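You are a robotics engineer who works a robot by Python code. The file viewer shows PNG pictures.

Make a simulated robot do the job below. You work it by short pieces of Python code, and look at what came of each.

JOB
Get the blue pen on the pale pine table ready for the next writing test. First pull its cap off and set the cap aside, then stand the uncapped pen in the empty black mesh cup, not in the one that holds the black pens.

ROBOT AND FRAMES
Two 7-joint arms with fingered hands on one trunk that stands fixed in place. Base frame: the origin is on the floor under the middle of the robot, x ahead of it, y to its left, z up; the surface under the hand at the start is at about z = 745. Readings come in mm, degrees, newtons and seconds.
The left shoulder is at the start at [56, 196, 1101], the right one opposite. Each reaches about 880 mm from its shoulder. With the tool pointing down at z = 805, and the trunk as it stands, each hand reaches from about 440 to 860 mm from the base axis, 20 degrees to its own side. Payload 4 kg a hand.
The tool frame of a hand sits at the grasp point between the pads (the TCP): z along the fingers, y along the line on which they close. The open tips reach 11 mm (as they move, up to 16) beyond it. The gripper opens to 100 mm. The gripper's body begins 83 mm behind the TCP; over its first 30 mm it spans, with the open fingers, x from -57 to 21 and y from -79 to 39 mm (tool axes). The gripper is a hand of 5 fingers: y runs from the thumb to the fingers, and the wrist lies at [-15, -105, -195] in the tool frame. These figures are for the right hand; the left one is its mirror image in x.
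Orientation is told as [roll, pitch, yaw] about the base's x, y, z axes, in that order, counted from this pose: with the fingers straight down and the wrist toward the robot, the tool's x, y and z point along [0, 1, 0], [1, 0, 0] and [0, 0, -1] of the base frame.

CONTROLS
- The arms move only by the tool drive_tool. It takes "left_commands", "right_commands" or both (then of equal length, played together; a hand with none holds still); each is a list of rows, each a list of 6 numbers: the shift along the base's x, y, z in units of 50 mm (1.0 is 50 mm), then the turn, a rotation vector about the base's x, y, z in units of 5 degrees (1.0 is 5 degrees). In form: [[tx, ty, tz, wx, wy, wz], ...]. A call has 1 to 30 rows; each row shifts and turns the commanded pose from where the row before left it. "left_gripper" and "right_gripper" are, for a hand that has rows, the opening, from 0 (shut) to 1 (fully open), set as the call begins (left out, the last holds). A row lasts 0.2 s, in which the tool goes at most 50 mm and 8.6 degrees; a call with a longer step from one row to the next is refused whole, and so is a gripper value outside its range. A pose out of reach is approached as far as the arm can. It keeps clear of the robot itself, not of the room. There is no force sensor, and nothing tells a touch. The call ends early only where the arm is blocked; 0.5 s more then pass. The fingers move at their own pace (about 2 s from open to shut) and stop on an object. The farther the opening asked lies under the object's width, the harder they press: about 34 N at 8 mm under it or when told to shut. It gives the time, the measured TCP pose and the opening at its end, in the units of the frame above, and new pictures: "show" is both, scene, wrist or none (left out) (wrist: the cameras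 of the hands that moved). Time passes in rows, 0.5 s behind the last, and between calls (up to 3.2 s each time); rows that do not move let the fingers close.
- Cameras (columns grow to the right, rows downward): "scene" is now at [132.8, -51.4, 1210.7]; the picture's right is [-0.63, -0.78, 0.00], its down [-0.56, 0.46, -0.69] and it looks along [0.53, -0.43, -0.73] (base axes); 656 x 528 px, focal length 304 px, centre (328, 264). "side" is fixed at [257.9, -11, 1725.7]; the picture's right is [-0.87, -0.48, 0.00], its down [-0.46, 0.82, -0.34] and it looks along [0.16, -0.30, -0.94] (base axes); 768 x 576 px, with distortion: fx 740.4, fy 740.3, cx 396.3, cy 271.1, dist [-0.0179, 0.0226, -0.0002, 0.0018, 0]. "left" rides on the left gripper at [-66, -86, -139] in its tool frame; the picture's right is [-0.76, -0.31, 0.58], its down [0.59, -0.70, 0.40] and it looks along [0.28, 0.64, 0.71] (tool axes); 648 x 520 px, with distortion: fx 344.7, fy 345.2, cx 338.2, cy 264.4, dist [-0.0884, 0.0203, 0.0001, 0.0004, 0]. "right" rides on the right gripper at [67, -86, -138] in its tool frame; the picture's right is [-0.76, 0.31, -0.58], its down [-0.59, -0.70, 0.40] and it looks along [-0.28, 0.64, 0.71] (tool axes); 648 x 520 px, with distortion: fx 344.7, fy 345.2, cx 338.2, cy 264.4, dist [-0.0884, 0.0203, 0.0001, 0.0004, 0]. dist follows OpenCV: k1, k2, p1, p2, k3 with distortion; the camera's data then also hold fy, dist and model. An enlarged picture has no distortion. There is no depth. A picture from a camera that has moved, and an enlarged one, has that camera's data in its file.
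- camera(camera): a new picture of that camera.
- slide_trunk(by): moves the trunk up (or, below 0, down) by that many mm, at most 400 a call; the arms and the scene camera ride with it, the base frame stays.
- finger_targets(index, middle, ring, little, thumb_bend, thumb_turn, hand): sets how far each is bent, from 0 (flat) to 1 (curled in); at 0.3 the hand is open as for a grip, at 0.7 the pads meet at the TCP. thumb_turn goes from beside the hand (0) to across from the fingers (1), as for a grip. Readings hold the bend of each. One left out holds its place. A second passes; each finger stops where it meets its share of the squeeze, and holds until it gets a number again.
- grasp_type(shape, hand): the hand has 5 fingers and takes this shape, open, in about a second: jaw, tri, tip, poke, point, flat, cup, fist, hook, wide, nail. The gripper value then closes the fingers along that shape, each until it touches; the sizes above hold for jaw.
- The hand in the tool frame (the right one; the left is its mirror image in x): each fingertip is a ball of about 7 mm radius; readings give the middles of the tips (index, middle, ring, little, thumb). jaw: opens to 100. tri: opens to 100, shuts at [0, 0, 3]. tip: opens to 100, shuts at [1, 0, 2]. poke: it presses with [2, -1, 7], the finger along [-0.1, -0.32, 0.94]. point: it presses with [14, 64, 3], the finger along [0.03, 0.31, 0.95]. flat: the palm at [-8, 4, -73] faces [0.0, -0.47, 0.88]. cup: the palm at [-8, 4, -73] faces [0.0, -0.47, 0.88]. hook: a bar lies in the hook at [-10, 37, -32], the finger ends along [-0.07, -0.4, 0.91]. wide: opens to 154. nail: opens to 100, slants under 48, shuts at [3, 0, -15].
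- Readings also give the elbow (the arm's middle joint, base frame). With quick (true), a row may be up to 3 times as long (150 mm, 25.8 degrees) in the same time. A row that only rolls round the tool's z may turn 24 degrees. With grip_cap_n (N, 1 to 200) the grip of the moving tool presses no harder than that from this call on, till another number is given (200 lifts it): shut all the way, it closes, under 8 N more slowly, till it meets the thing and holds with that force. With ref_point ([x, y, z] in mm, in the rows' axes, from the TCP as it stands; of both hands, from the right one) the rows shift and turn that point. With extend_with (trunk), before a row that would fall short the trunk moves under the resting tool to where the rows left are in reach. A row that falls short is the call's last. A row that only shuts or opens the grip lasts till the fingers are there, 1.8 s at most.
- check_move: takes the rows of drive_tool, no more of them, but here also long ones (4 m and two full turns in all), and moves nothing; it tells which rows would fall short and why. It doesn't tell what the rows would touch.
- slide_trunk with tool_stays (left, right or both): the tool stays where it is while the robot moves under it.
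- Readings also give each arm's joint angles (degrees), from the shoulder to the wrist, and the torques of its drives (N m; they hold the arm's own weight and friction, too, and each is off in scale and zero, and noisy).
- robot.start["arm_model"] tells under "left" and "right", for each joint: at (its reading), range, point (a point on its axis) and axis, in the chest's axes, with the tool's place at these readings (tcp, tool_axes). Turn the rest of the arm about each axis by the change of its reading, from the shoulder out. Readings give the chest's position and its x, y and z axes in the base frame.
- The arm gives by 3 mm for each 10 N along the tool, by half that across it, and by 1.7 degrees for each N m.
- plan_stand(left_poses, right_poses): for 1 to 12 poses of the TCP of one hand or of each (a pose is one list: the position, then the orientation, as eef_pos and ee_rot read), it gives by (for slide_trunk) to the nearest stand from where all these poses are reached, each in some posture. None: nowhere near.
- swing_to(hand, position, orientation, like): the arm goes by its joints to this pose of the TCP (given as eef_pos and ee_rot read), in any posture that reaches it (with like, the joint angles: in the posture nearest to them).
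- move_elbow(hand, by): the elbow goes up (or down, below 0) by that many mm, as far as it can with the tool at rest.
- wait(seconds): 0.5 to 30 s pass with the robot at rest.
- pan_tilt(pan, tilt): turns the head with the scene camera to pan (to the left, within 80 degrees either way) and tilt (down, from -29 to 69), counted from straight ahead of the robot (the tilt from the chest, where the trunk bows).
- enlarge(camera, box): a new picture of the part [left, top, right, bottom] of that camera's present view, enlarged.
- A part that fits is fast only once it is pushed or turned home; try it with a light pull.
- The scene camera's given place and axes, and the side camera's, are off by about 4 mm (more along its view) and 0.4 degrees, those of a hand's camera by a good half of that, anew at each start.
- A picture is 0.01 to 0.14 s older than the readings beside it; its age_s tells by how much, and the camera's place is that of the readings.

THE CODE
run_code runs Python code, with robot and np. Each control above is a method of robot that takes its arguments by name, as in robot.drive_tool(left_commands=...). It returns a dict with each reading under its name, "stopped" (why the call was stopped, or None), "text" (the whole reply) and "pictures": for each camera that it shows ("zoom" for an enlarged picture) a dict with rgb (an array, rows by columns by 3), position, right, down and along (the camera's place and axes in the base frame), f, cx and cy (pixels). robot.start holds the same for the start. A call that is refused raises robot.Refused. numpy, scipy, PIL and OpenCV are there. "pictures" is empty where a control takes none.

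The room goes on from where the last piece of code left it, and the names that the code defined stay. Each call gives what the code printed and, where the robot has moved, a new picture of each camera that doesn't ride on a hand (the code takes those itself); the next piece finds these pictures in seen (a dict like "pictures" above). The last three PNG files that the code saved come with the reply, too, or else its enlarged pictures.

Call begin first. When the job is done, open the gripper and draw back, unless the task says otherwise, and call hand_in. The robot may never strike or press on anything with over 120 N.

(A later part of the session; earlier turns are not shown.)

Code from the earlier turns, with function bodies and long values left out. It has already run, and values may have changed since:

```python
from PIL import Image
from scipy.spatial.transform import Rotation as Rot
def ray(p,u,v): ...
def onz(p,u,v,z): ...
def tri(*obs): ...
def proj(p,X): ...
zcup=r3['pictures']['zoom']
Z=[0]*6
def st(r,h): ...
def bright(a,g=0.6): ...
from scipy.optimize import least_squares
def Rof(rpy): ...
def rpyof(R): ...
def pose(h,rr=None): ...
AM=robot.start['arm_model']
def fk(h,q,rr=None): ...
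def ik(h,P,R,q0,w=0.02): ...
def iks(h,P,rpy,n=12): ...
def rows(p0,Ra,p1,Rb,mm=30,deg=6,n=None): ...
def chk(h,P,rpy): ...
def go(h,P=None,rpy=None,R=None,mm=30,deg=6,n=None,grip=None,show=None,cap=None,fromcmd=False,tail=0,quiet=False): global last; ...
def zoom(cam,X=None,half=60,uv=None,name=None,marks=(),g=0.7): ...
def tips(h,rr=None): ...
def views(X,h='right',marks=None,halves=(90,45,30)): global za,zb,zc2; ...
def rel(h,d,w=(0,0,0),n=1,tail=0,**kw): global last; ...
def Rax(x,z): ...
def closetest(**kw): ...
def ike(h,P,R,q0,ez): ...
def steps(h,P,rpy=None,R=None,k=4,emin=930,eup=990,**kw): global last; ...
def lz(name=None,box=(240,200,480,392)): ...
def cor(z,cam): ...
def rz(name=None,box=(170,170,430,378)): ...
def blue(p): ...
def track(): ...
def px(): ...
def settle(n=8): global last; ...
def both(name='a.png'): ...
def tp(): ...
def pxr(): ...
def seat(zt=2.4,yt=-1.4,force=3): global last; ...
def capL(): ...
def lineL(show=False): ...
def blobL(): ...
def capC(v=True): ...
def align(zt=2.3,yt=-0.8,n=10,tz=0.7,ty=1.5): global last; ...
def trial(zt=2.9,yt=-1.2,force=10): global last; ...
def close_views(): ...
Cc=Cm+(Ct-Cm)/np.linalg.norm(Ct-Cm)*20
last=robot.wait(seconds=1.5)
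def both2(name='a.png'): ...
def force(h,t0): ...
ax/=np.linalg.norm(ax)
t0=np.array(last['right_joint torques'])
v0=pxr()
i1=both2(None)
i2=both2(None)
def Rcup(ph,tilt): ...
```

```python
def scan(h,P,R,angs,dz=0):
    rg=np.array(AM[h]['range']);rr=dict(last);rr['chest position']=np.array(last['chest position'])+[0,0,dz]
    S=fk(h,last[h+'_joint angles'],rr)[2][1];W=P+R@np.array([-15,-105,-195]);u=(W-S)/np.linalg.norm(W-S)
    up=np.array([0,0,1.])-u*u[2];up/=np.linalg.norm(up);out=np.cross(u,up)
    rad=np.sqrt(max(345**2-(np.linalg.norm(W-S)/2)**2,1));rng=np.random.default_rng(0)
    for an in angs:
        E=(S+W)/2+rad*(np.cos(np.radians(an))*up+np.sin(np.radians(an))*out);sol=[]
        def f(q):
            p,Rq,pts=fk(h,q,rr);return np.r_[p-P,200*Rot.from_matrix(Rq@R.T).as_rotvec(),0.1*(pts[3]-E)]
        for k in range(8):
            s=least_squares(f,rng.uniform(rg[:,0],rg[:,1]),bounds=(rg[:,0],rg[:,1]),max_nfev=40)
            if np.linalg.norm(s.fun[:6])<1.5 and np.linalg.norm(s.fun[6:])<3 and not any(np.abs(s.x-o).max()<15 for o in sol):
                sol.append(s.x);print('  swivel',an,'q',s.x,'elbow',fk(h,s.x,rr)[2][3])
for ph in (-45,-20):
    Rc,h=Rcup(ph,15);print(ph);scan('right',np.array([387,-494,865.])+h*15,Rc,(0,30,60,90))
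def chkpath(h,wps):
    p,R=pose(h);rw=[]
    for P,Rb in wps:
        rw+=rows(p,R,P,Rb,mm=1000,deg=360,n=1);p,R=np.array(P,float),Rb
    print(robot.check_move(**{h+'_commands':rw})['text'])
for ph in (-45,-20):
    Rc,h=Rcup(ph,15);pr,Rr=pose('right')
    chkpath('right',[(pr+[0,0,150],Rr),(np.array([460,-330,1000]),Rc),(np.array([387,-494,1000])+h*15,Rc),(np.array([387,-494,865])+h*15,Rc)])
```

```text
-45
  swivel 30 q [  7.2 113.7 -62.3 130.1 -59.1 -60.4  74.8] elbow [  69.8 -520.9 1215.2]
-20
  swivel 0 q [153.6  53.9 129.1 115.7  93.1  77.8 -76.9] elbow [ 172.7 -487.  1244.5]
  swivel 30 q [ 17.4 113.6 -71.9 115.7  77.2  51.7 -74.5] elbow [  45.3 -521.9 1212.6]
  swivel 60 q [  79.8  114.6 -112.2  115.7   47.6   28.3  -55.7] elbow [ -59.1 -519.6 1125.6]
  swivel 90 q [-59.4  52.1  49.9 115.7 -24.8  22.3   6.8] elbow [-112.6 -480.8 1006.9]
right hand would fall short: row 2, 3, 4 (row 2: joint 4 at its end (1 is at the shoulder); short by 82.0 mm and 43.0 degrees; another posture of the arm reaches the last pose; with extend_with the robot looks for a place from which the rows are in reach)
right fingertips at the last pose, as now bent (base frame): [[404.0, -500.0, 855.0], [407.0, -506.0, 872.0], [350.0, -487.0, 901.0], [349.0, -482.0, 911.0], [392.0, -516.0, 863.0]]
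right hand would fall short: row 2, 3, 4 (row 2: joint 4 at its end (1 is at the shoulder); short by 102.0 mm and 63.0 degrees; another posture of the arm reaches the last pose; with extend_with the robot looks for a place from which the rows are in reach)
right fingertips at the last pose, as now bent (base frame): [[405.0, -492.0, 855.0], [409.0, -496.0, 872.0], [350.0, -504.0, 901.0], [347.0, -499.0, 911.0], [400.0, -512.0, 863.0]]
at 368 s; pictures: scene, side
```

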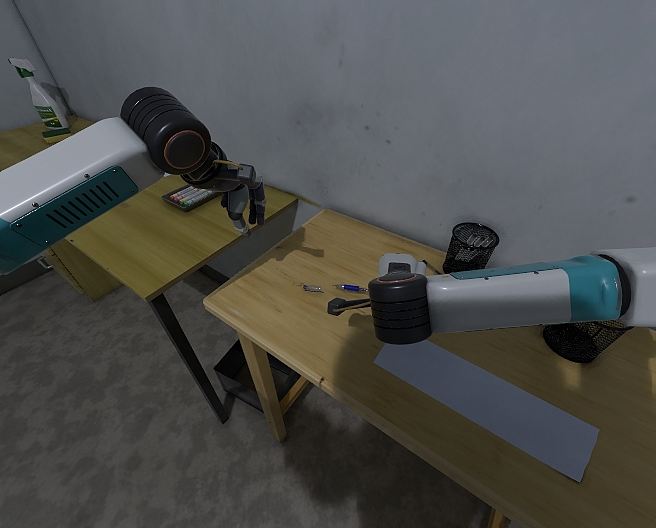

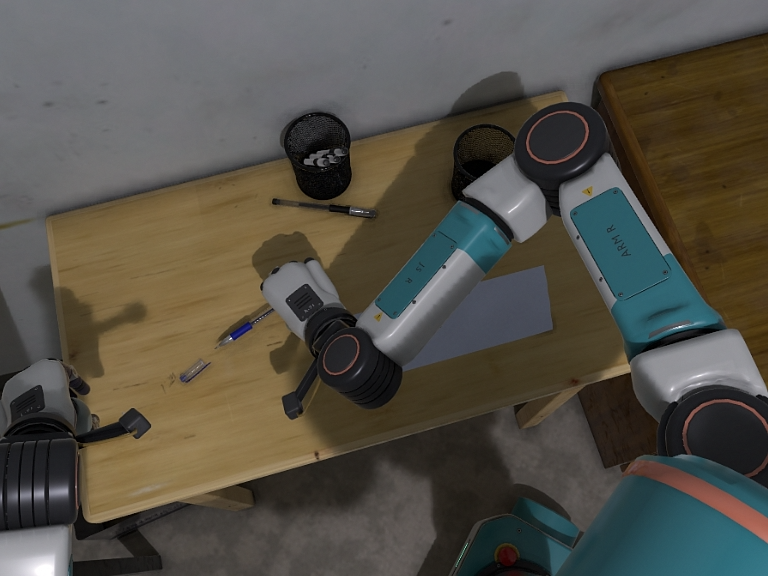

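```python
def simpath(h,wps,dz,q=None,p0=None,R0_=None,n=12):
    rg=np.array(AM[h]['range']);mid=rg.mean(1);half=(rg[:,1]-rg[:,0])/2
    rr=dict(last);rr['chest position']=np.array(last['chest position'])+[-15*(dz>0),0,dz]
    if dz>0: rr['chest axes']=np.eye(3)
    q=np.array(last[h+'_joint angles']) if q is None else q
    p,R=pose(h)
    for P,Rb in wps:
        w=Rot.from_matrix(Rb@R.T).as_rotvec();worst=0;emin=9e9
        for i in range(1,n+1):
            Pi=p+(np.array(P)-p)*i/n;Ri=Rot.from_rotvec(w*i/n).as_matrix()@R;q0=q.copy()
            def f(q):
                a,Rq,_=fk(h,q,rr);return np.r_[a-Pi,200*Rot.from_matrix(Rq@Ri.T).as_rotvec(),0.03*(q-q0),0.4*((q-mid)/half)**7]
            s=least_squares(f,np.clip(q,rg[:,0]+.5,rg[:,1]-.5),bounds=(rg[:,0],rg[:,1]),max_nfev=30);q=s.x;worst=max(worst,np.linalg.norm(s.fun[:6]))
        pts=fk(h,q,rr)[2];print('  ',np.array(P,float),'err %.1f'%worst,'q',q,'elbow',pts[3],'wrist',pts[5]);p,R=np.array(P,float),Rb
pr,Rr=pose('right')
for dz in (200,280):
  for ph in (-45,-20):
    Rc,h=Rcup(ph,20);print(dz,ph)
    simpath('right',[(pr+[0,0,dz],Rr),(np.array([470,-340,1020]),Rc),(np.array([387,-494,1000])+h*15,Rc),(np.array([387,-494,865])+h*15,Rc)],dz)
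```

```text
200 -45
   [ 532.9 -203.   982. ] err 0.0 q [ 71.   48.2 -99.8 120.   11.1 -91.4 100.9] elbow [ 277.  -431.7 1217.9] wrist [ 379.1 -143.2 1130.6]
   [ 470. -340. 1020.] err 0.0 q [  82.2   76.6 -127.1  133.1  -29.2  -67.7   38.2] elbow [ 141.2 -523.9 1272.1] wrist [ 269.7 -288.5 1100.8]
   [ 397.6 -504.6 1000. ] err 0.0 q [  75.2  103.4 -123.9  121.8  -58.4  -39.1   60.7] elbow [ -16.2 -535.5 1302. ] wrist [ 197.3 -453.1 1080.9]
   [ 397.6 -504.6  865. ] err 0.0 q [  56.5   79.3 -127.8  100.8  -64.8  -61.6   78.5] elbow [ 103.8 -528.5 1240.5] wrist [ 197.3 -453.1  945.9]
200 -20
   [ 532.9 -203.   982. ] err 0.0 q [ 71.   48.2 -99.8 120.   11.1 -91.4 100.9] elbow [ 277.  -431.7 1217.9] wrist [ 379.1 -143.2 1130.6]
   [ 470. -340. 1020.] err 0.0 q [  79.3   90.2 -121.3  126.1  -58.   -28.6   53.2] elbow [  62.6 -539.1 1284.2] wrist [ 266.7 -378.  1100.9]
   [ 401.1 -499.1 1000. ] err 0.0 q [  65.5  104.2 -114.   108.2 -121.5  -32.5  116.5] elbow [ -15.9 -535.3 1316.7] wrist [ 197.7 -537.1 1080.9]
   [ 401.1 -499.1  865. ] err 0.0 q [  52.8   81.6 -123.6   87.5 -104.3  -54.6  104.5] elbow [  90.9 -531.6 1245.5] wrist [ 197.8 -537.1  945.9]
280 -45
   [ 532.9 -203.  1062. ] err 0.0 q [ 70.8  48.2 -99.6 120.   11.  -91.4 100.8] elbow [ 276.6 -431.8 1297.2] wrist [ 379.1 -143.2 1210.6]
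   [ 470. -340. 1020.] err 0.0 q [  73.8   66.7 -131.3  121.6  -37.3  -72.6   50.3] elbow [ 186.  -502.  1321.4] wrist [ 269.7 -288.5 1100.9]
   [ 397.6 -504.6 1000. ] err 0.0 q [  63.4   89.1 -126.6  110.4  -64.5  -53.9   72.4] elbow [  59.8 -538.5 1354.8] wrist [ 197.3 -453.1 1080.9]
   [ 397.6 -504.6  865. ] err 0.0 q [  43.2   66.3 -123.1   83.9  -64.2  -67.3   86.4] elbow [ 139.8 -499.7 1255.3] wrist [ 197.3 -453.1  945.9]
280 -20
   [ 532.9 -203.  1062. ] err 0.0 q [ 70.8  48.2 -99.6 120.   11.  -91.4 100.8] elbow [ 276.6 -431.8 1297.2] wrist [ 379.1 -143.2 1210.6]
   [ 470. -340. 1020.] err 0.0 q [  72.6   79.1 -128.   115.3  -70.5  -41.1   66.2] elbow [ 120.2 -528.2 1340. ] wrist [ 266.7 -378.  1100.9]
   [ 401.1 -499.1 1000. ] err 0.0 q [  62.9   91.5 -124.8   97.1 -110.3  -45.6  106.6] elbow [  47.8 -539.5 1361.5] wrist [ 197.7 -537.1 1080.9]
   [ 401.1 -499.1  865. ] err 0.0 q [  41.    67.1 -122.5   69.5  -98.5  -64.2  107.2] elbow [ 132.  -502.  1255.2] wrist [ 197.7 -537.1  945.9]
at 368 s; pictures: none, as the robot has not moved
```

```python
last=robot.slide_trunk(by=250);st(last,'right');st(last,'left');print(pxr(),last['right_joint angles'],last['chest position'],last['chest axes'])
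last=robot.pan_tilt(pan=-45,tilt=55)
Rc,h=Rcup(-40,20);pr,Rr=pose('right')
CUP=np.array([387,-494,0.])
chkpath('right',[(np.array([470,-320,1020]),Rc),(CUP+[0,0,1000]+h*15,Rc),(CUP+[0,0,865]+h*15,Rc)])
rz('a.png',box=(70,100,430,388));
```

```text
right t 372.1 pos [533.2, -204.3, 1029.9] rot [-5.6, -20.2, -19.6] open 2.3 stopped None
   tips [[8.9, 9.0, 2.7], [-9.9, 6.7, 3.5], [-23.3, -20.2, -55.1], [-32.2, -16.6, -62.5], [-0.5, -10.7, 3.1]] bend [0.68, 0.7, 1.0, 1.0, 0.68, 1.0]
left t 372.1 pos [631.4, 39.8, 1147.4] rot [-0.1, -0.4, -26.0] open 22.8 stopped None
   tips [[-8.4, 17.7, 4.2], [8.9, 18.2, 3.6], [23.5, -17.1, -40.7], [32.9, -16.2, -49.0], [-0.8, -18.8, 2.2]] bend [0.62, 0.61, 0.94, 0.96, 0.61, 1.0]
[199.1 238.4] [32.9, 39.2, -50.7, 116.6, -6.2, -90.6, 68.5] [4.8, -0.3, 1353.3] [[0.9999, -0.0001, -0.0113], [0.0001, 1.0, 0.0], [0.0113, 0.0, 0.9999]]
every row is in reach
right fingertips at the last pose, as now bent (base frame): [[404.0, -497.0, 857.0], [408.0, -503.0, 873.0], [352.0, -492.0, 907.0], [352.0, -487.0, 918.0], [394.0, -515.0, 865.0]]
at 374 s; pictures: scene, side, a.png
```

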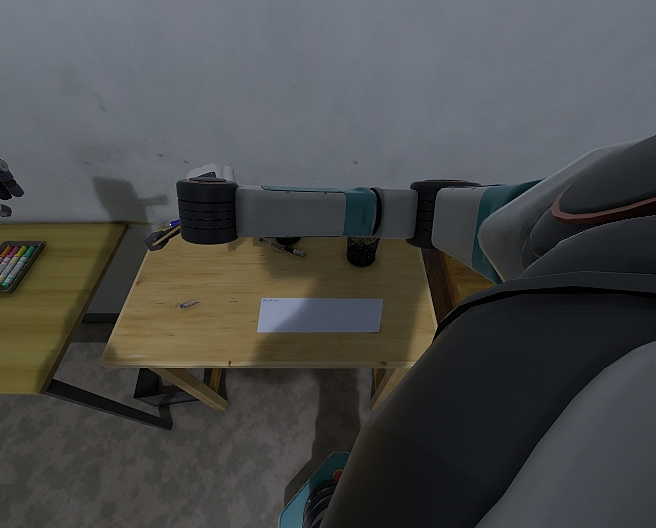

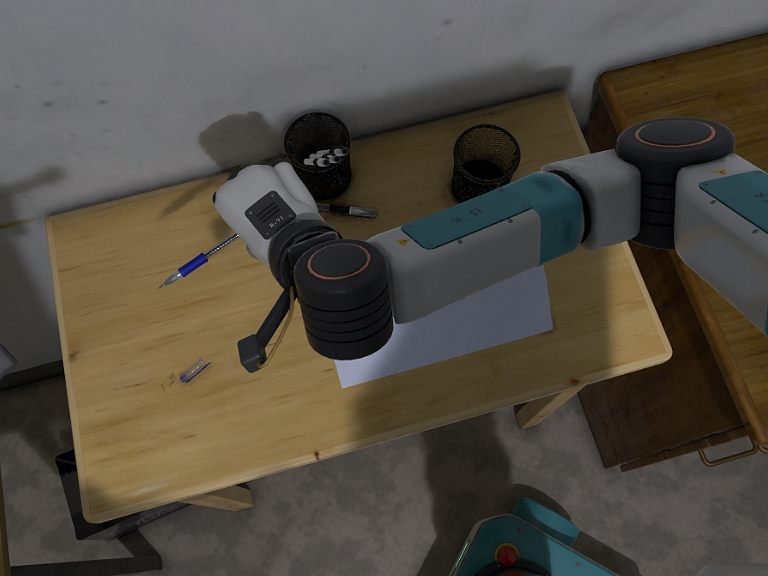

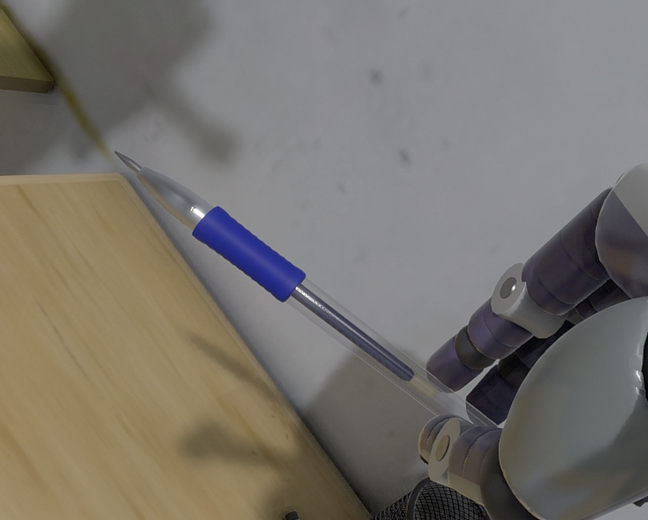

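```python
ok=steps('right',[470,-320,1020],R=Rc,k=4,mm=12,deg=3.5,emin=1050,eup=1150);print(pxr())
if ok: ok=steps('right',CUP+[0,0,995]+h*17,R=Rc,k=3,mm=12,emin=1050,eup=1150)
print(pxr());tp()
pr,Rr=pose('right');TIP=pr+Rr@[117,1,3];print(TIP)
za=robot.camera(camera='right')['pictures']['right'];Image.fromarray(bright(za['rgb'])).save('a.png')
zs=zoom('side',CUP+[0,0,870],half=90,name='s.png',marks=[TIP,CUP+[0,0,845]],g=0.6)
zc2=zoom('scene',CUP+[0,0,870],half=60,name='c.png',marks=[TIP,CUP+[0,0,845]],g=0.6)
```

```text
right [517.5, -234.4, 1029.1] [-23.7, -22.6, -0.3] op 2.3 q [32.8, 47.5, -56.9, 120.6, -10.8, -84.6, 57.0] elbow [170.7, -433.8, 1151.0] None
right [502.9, -262.7, 1024.6] [-42.4, -19.9, 19.1] op 2.3 q [32.8, 55.6, -64.7, 123.2, -18.6, -77.1, 47.3] elbow [150.8, -462.6, 1174.3] None
right [483.5, -288.8, 1023.1] [-57.4, -11.6, 36.2] op 2.3 q [31.6, 64.1, -69.7, 125.3, -25.9, -67.4, 37.4] elbow [124.0, -493.9, 1207.6] None
right [469.7, -320.9, 1019.3] [-70.0, -0.2, 50.1] op 2.0 q [29.9, 72.5, -73.6, 124.3, -36.4, -55.6, 30.4] elbow [97.3, -515.2, 1243.0] None
[200.4 236.6]
right [449.2, -381.6, 1011.8] [-70.0, -0.3, 50.1] op 2.0 q [25.2, 81.0, -73.3, 121.8, -45.6, -50.1, 43.7] elbow [66.3, -529.5, 1282.7] None
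right [421.6, -443.4, 1002.2] [-70.4, 0.3, 50.2] op 2.0 q [21.1, 88.0, -74.5, 117.4, -57.4, -47.5, 59.1] elbow [47.8, -537.0, 1315.2] None
right [399.9, -505.4, 996.8] [-70.0, -0.4, 49.8] op 2.0 q [18.4, 92.6, -76.3, 110.6, -69.2, -46.5, 76.4] elbow [34.5, -540.9, 1345.5] None
[199.8 237.4]
     L [-8.4, 17.7, 4.2] [8.9, 18.2, 3.6] [-0.8, -18.8, 2.2] R [8.9, 9.0, 2.7] [-9.9, 6.7, 3.5] [-0.1, -11.2, 2.5]
[ 372.6 -480.   885.8]
at 386 s; pictures: scene, side, a.png, s.png, c.png
```

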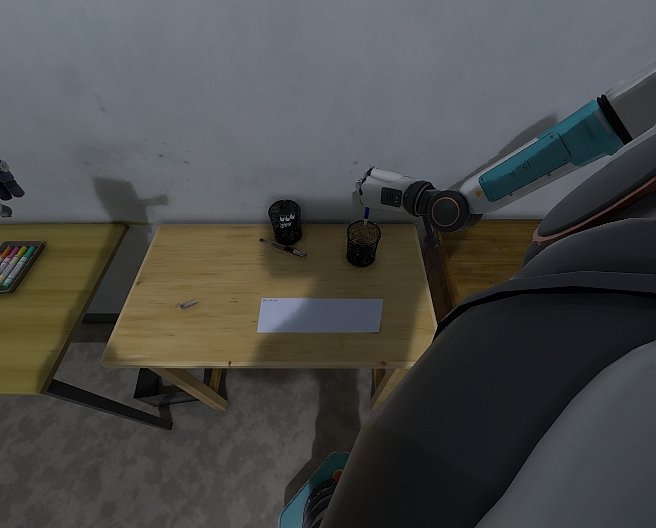

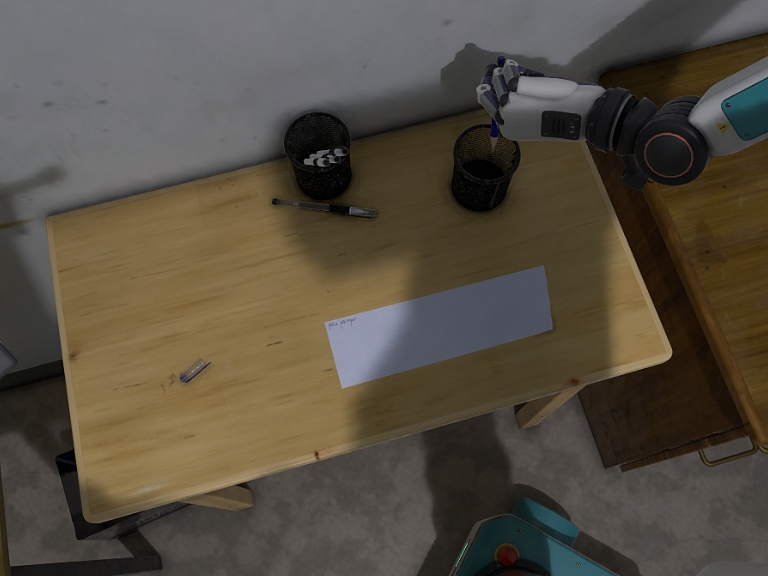

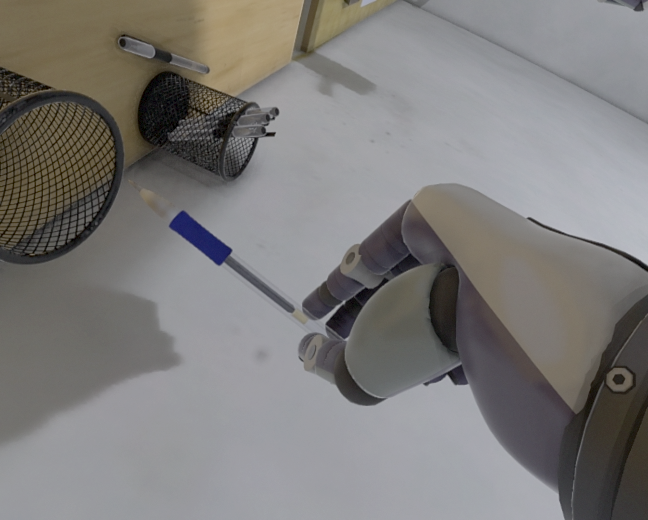

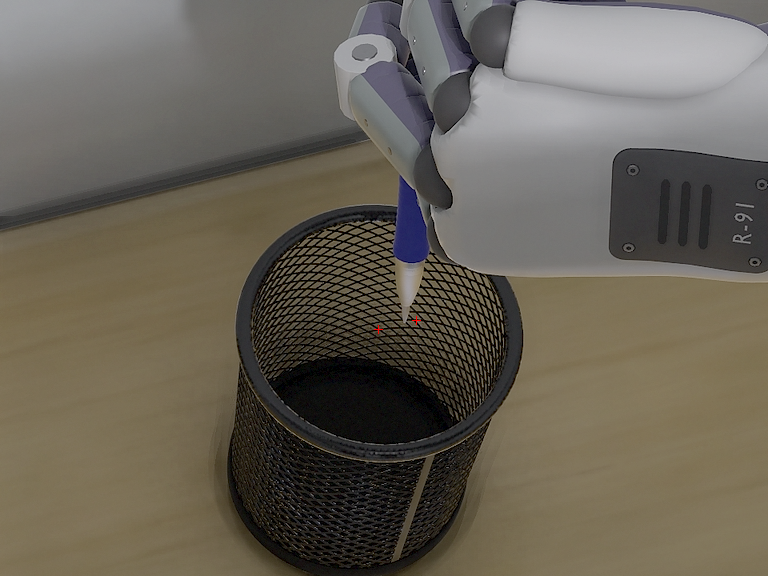

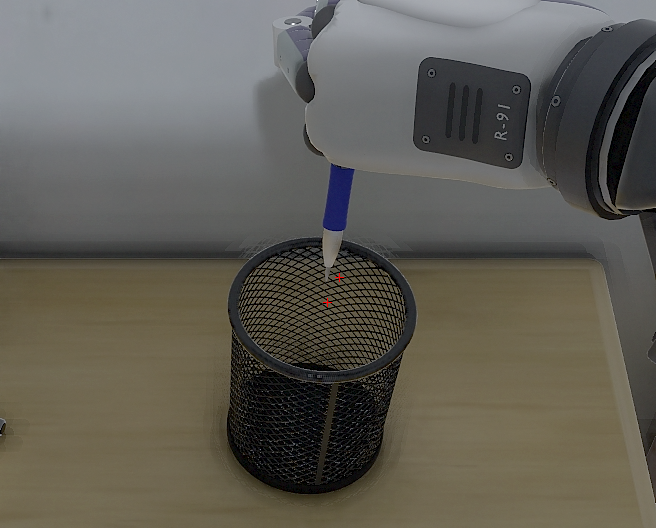

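```python
def rimfit(obs,x0):
    th=np.linspace(0,2*np.pi,720)
    def f(x):
        C=np.c_[x[0]+x[3]*np.cos(th),x[1]+x[3]*np.sin(th),np.full(720,x[2])];out=[]
        for cam,pts in obs:
            for uv in pts:
                o,d=ray(cam,*uv);V=C-o;out.append(np.linalg.norm(V-np.outer(V@d,d),axis=1).min())
        return out
    s=least_squares(f,x0);return s.x,np.abs(s.fun).max()
oa=(za,[(60+5,95),(103+5,115),(120+5,155),(108+5,205),(70+5,248),(30+5,261),(15+5,110)])
os_=(cor(zs,'side'),[(244,330),(290,238),(370,212),(515,335),(470,420),(380,453),(290,425)])
print(rimfit([oa,os_],[387,-494,845,43]),rimfit([oa,(zc2,[(233,305),(320,243),(411,312),(320,377),(260,262),(385,355)])],[387,-494,845,43]))
print('tip',tri((za,129+5,178-1),(cor(zs,'side'),404,325)),TIP)
rel('right',[0,0,-105]+h*3,n=11,tail=1);print(pxr(),last['right_joint angles'])
pr,Rr=pose('right');TIP=pr+Rr@[117,1,3];print(TIP)
za=robot.camera(camera='right')['pictures']['right'];Image.fromarray(bright(za['rgb'])).save('a.png')
zc2=zoom('scene',CUP+[0,0,840],half=60,name='c.png',marks=[TIP],g=0.6)
```

```text
(array([ 388.9, -492.5,  845.4,   42.4]), np.float64(2.0792086237680265)) (array([ 387.4, -492.2,  845.7,   41.9]), np.float64(2.9605485514544125))
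tip (array([ 376.7, -475.6,  885.3]), [0.5, 0.5]) [ 372.6 -480.   885.8]
right [402.6, -508.3, 890.6] [-69.9, -0.3, 49.6] op 2.0 tq [5.4, 16.24, 3.47, 1.74, -0.16, -0.8, 0.09] tips [8.9, 9.0, 2.7] [-0.1, -11.2, 2.5] None
Traceback (most recent call last):
  File "code88", line 15, in <module>
    rel('right',[0,0,-105]+h*3,n=11,tail=1);print(pxr(),last['right_joint angles'])
                                                  ~~~^^
  File "code59", line 3, in pxr
    return blue(robot.camera(camera='right')['pictures']['right'])[0]
           ~~~~~~~~~~~~~~~~~~~~~~~~~~~~~~~~~~~~~~~~~~~~~~~~~~~~~~~^^^
TypeError: 'NoneType' object is not subscriptable
at 389 s; pictures: scene, side
```

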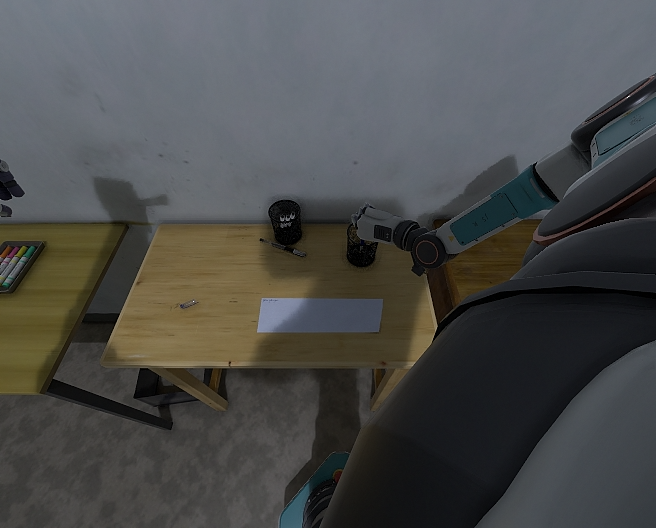

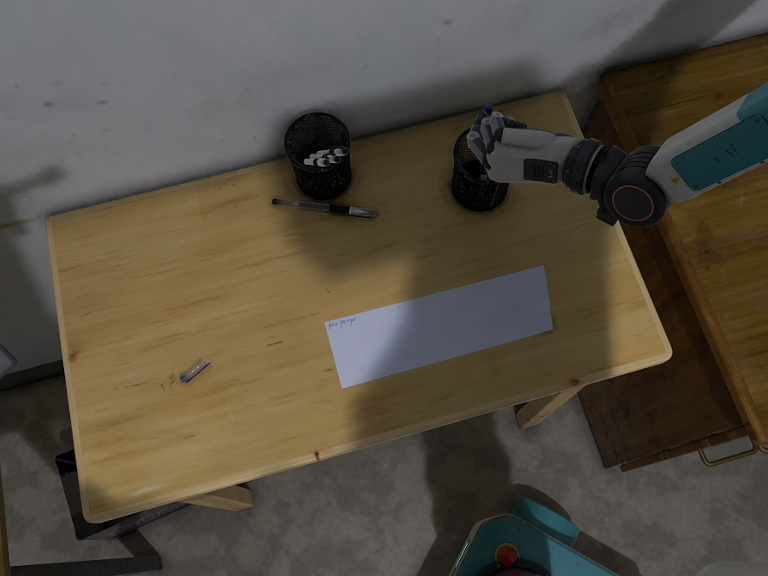

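```python
pr,Rr=pose('right');TIP=pr+Rr@[117,1,3];print(TIP,last['right_joint angles'])
za=robot.camera(camera='right')['pictures']['right'];Image.fromarray(bright(za['rgb'])).save('a.png')
zs=zoom('side',CUP+[0,0,840],half=90,name='s.png',marks=[TIP],g=0.6)
```

```text
[ 375.1 -482.9  779.7] [18.7, 77.0, -82.1, 91.9, -77.2, -50.2, 82.5]
at 389 s; pictures: a.png, s.png
```

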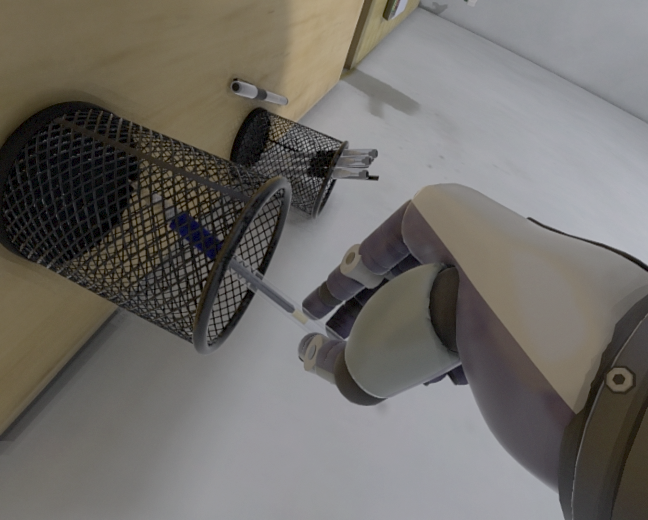

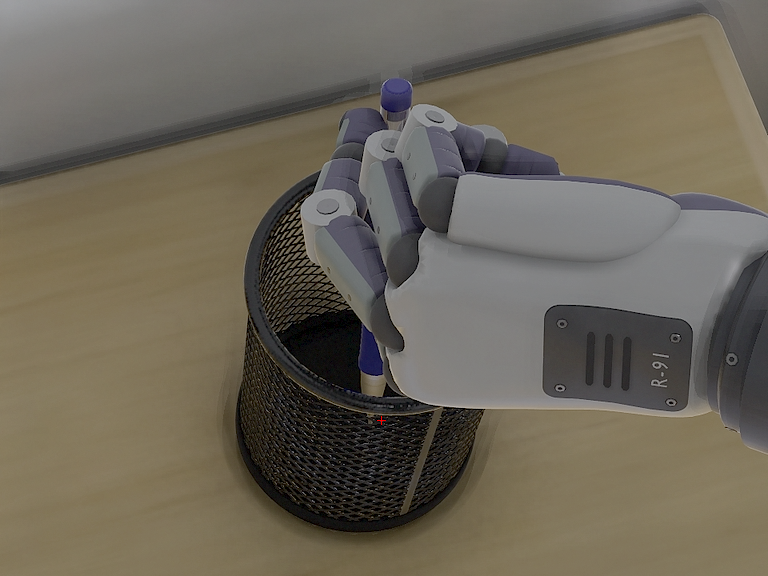

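```python
rel('right',np.array([0,0,-27])-h*6,n=7,tail=1)
pr,Rr=pose('right');TIP=pr+Rr@[117,1,3];print(TIP,np.array(tips('right')))
za=robot.camera(camera='right')['pictures']['right'];Image.fromarray(bright(za['rgb'])).save('a.png')
```

```text
right [396.9, -503.2, 864.2] [-69.9, -0.3, 49.6] op 2.0 tq [5.67, 15.96, 3.4, 1.6, -0.14, -0.79, 0.03] tips [8.9, 9.0, 2.7] [-0.1, -11.2, 2.5] None
[ 369.4 -477.8  753.3] [[ 402.4 -496.   855. ]
 [ 406.3 -502.5  872.3]
 [ 350.4 -490.4  904.9]
 [ 349.7 -485.2  915.8]
 [ 391.5 -513.3  863.4]]
at 391 s; pictures: scene, side, a.png
```

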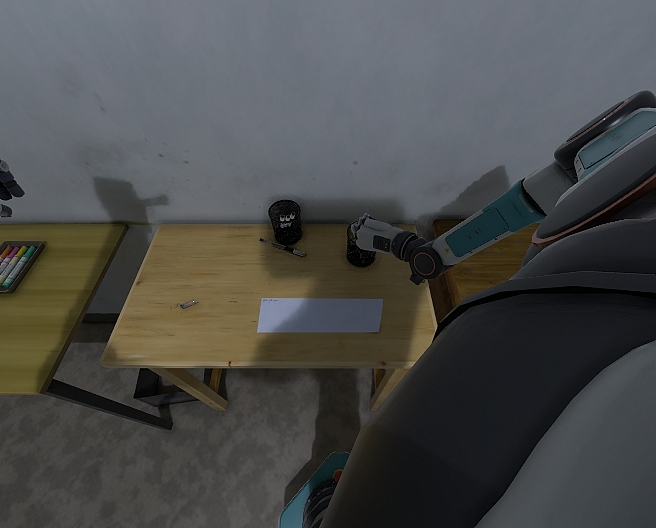

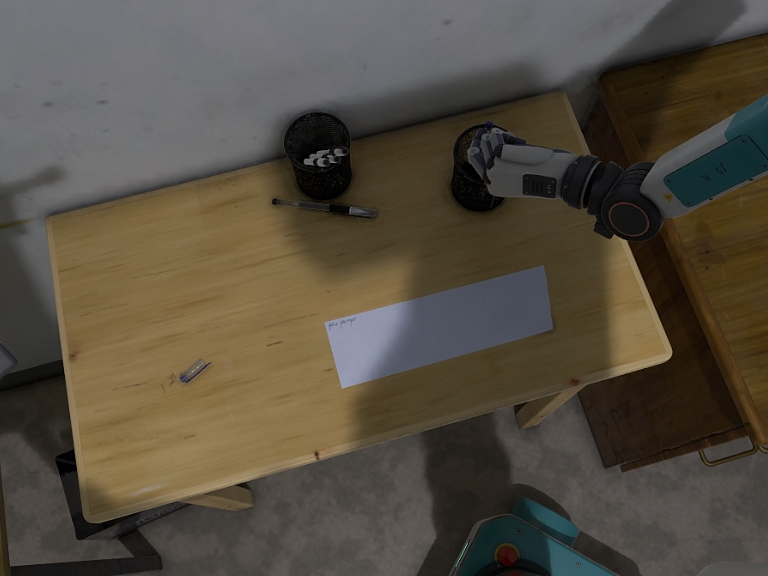

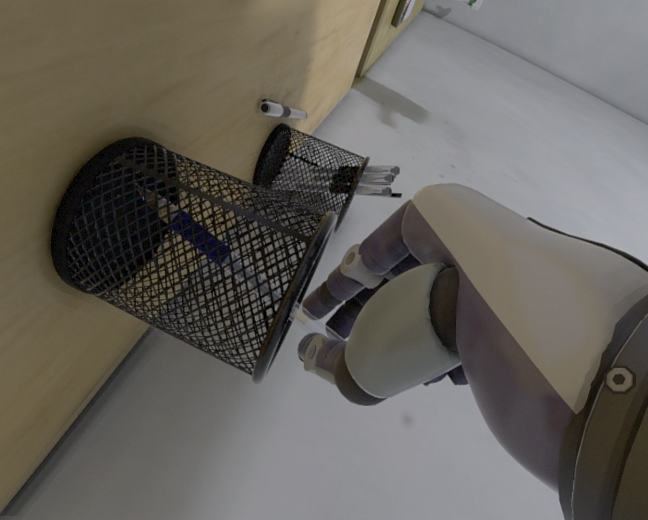

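```python
rel('right',[0,0,-1.5],tail=1)
rel('right',[0,0,0],tail=5,right_gripper=0.28)
za=robot.camera(camera='right')['pictures']['right'];Image.fromarray(bright(za['rgb'])).save('a.png')
zs=zoom('side',CUP+[0,0,840],half=90,name='s.png',g=0.6)
```

```text
right [396.7, -503.2, 861.1] [-69.9, -0.3, 49.6] op 2.0 tq [4.85, 15.19, 3.13, 0.93, -0.2, -0.98, 0.17] tips [8.9, 9.0, 2.7] [-0.1, -11.2, 2.5] None
right [396.6, -503.0, 861.1] [-69.9, -0.3, 49.6] op 25.6 tq [5.07, 15.52, 3.13, 1.26, -0.19, -0.9, 0.08] tips [8.9, 20.7, 4.3] [-0.2, -21.8, 3.0] None
at 394 s; pictures: scene, side, a.png, s.png
```

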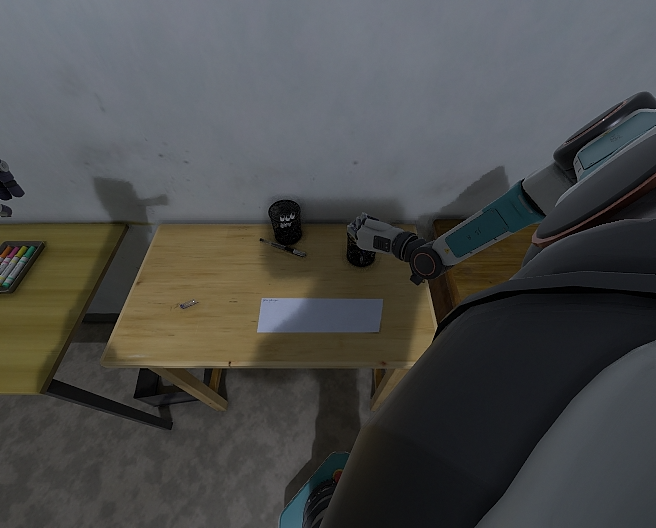

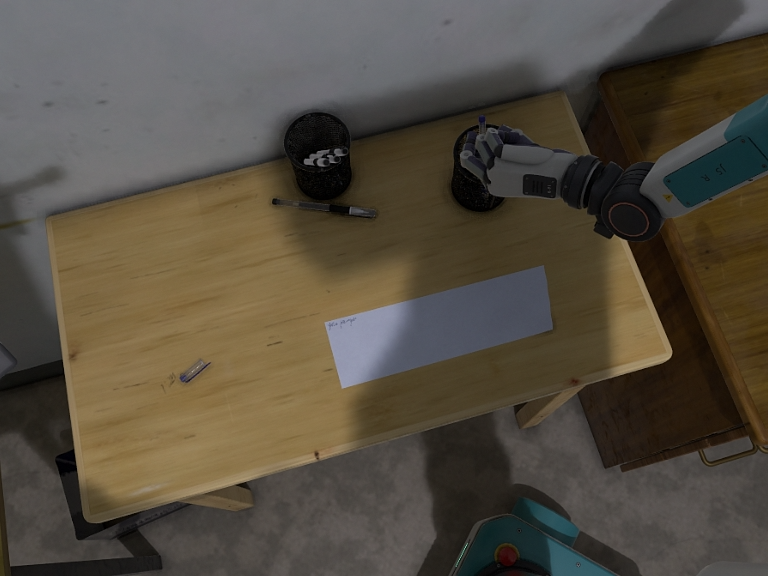

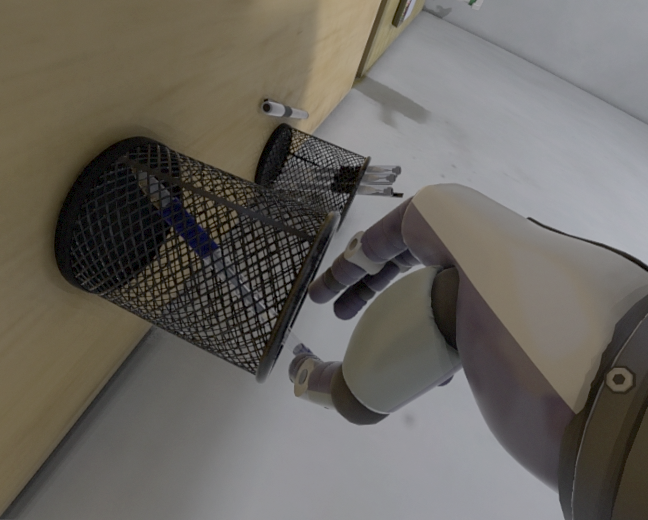

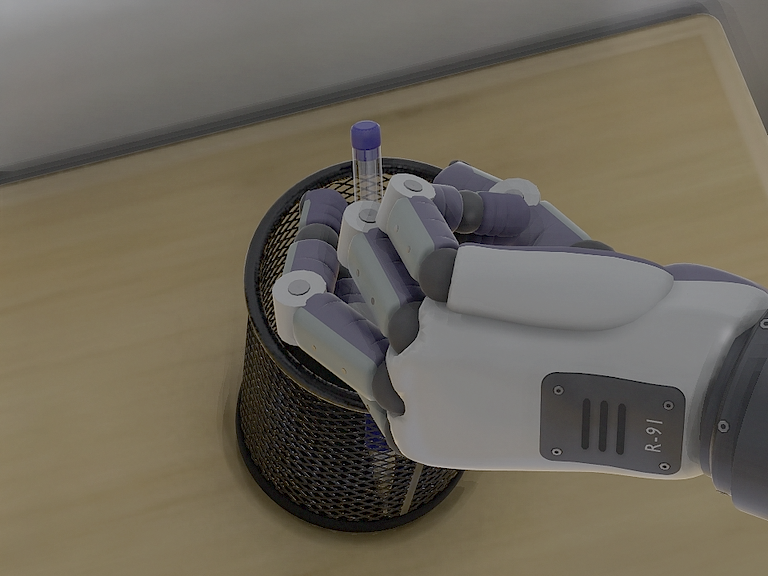

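```python
rel('right',np.array([0,0,40])-h*10,n=5)
rel('right',np.array([0,0,90]),n=6,tail=1)
ok=steps('right',[470,-320,1060],R=Rc,k=2,mm=20,emin=1050,eup=1150)
ok=steps('right',[520,-230,1100],[0,-20,-20],k=3,mm=20,emin=1050,eup=1150)
last=robot.drive_tool(left_commands=[Z]*3,right_commands=[Z]*3,left_gripper=1,right_gripper=1)
last=robot.wait(seconds=3);st(last,'right');st(last,'left')
z1=robot.enlarge(camera='side',box=[260,90,540,240])['pictures']['zoom']
Image.fromarray(np.vstack([bright(zcup['rgb'])[100:470],bright(z1['rgb'])[100:470]])).save('a.png')
zc2=zoom('scene',CUP+[0,0,820],half=55,name='c.png',g=0.6)
zs=zoom('side',Cc,half=64,name='s.png',g=0.6)
```

```text
right [389.5, -496.7, 902.9] [-69.9, -0.3, 49.6] op 25.6 tq [4.73, 16.1, 3.2, 1.88, -0.3, -0.75, 0.13] tips [8.9, 20.7, 4.3] [-0.2, -21.8, 3.0] None
right [389.4, -497.7, 992.0] [-69.9, -0.3, 49.6] op 25.6 tq [3.91, 16.73, 3.92, 1.18, -0.32, -0.92, 0.1] tips [8.9, 20.7, 4.3] [-0.2, -21.8, 3.0] None
right [430.1, -408.1, 1027.6] [-69.7, -0.2, 49.7] op 25.6 q [22.9, 87.3, -72.2, 124.0, -48.0, -49.3, 49.0] elbow [47.9, -537.4, 1313.0] None
right [469.5, -322.0, 1061.2] [-70.4, 0.1, 50.1] op 25.6 q [31.9, 76.1, -70.8, 130.1, -29.7, -56.4, 25.4] elbow [90.4, -521.0, 1264.1] None
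right [487.1, -288.4, 1072.4] [-50.9, -15.9, 31.1] op 25.6 q [33.6, 66.8, -63.2, 131.2, -15.6, -69.7, 38.4] elbow [120.6, -501.0, 1227.1] None
right [503.7, -261.7, 1087.1] [-26.7, -23.4, 6.6] op 25.6 q [36.4, 58.6, -56.0, 130.2, -3.2, -81.8, 53.8] elbow [154.1, -476.1, 1199.6] None
right [519.2, -230.7, 1099.1] [0.3, -19.6, -20.4] op 25.6 q [36.8, 49.2, -46.5, 126.5, 6.8, -91.2, 71.2] elbow [182.1, -441.7, 1171.1] None
right t 409.5 pos [519.1, -231.0, 1099.4] rot [0.1, -19.7, -20.2] open 100.2 stopped None
   tips [[9.0, 55.7, 0.1], [-8.4, 58.1, 3.9], [-23.5, -16.3, -40.8], [-32.9, -16.5, -49.1], [0.2, -57.8, 2.7]] bend [0.3, 0.3, 0.93, 0.96, 0.28, 0.98]
left t 409.5 pos [632.2, 40.2, 1149.6] rot [0.0, -0.4, -26.0] open 99.7 stopped None
   tips [[-8.9, 56.1, -0.2], [7.9, 58.0, 4.0], [23.5, -17.1, -40.7], [32.9, -16.2, -49.0], [-0.3, -58.5, 3.8]] bend [0.3, 0.3, 0.94, 0.96, 0.28, 0.98]
at 410 s; pictures: scene, side, a.png, c.png, s.png
```

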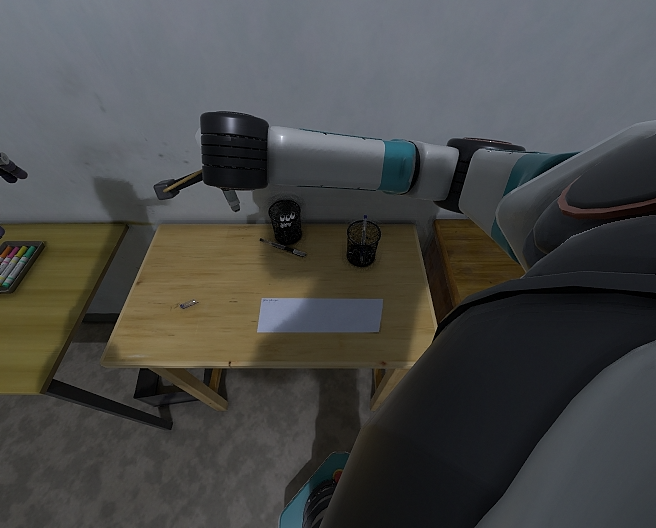

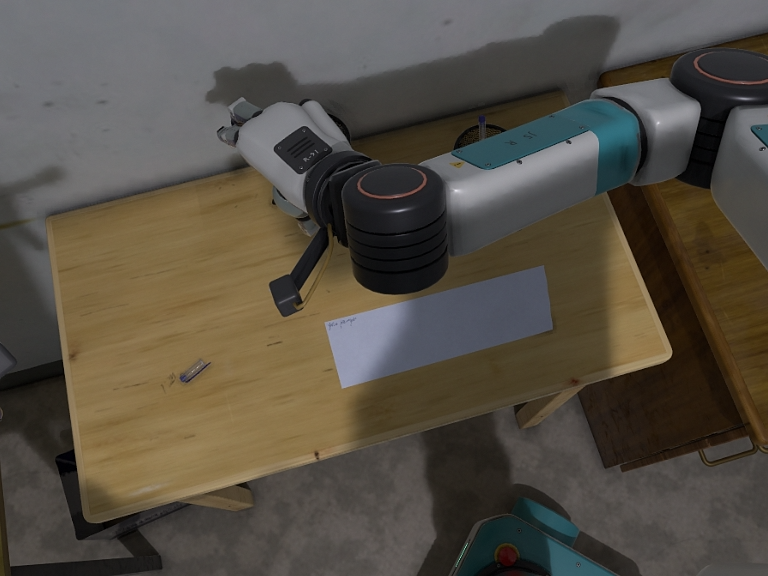

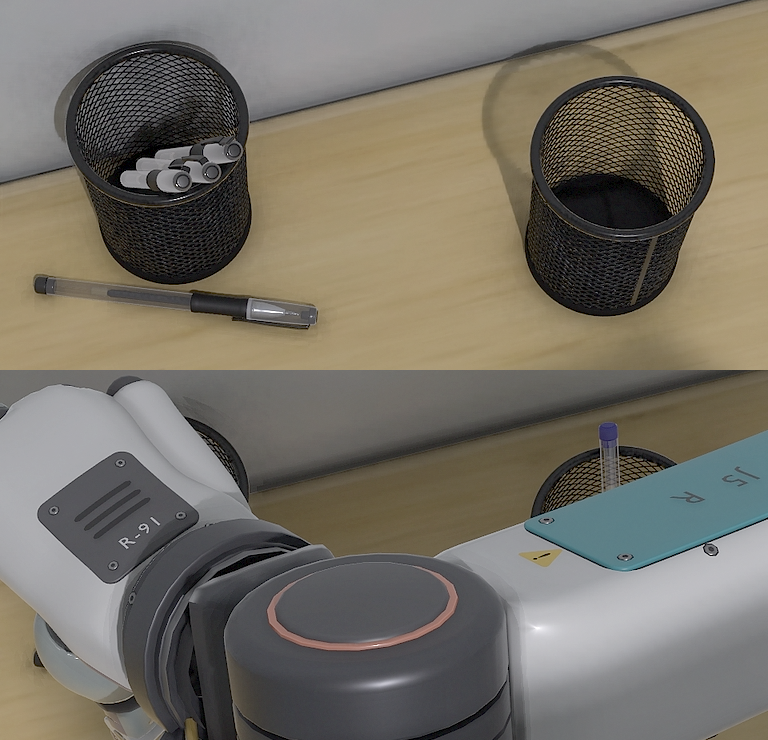

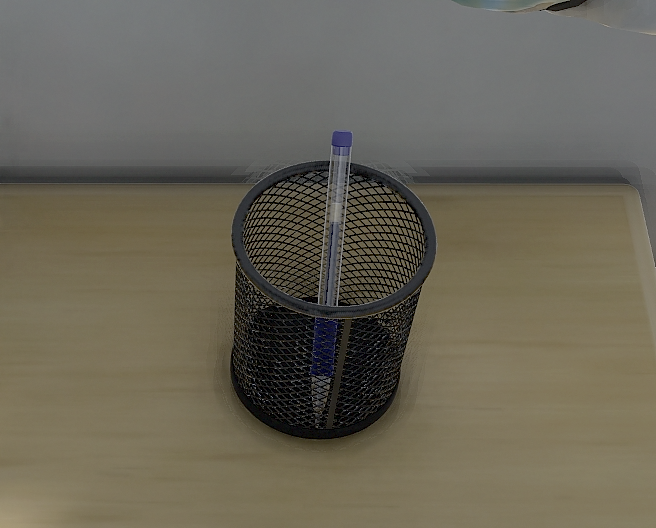

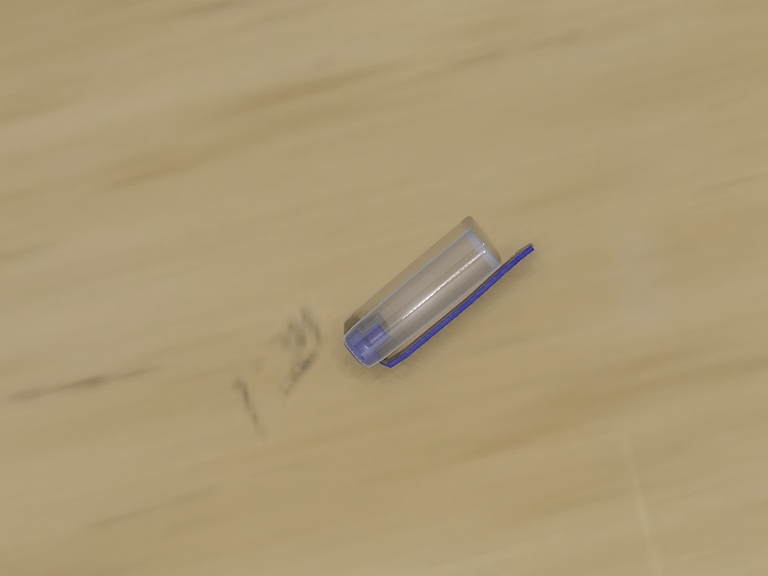

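Request:
hand_in()

```text
Handed in.
```

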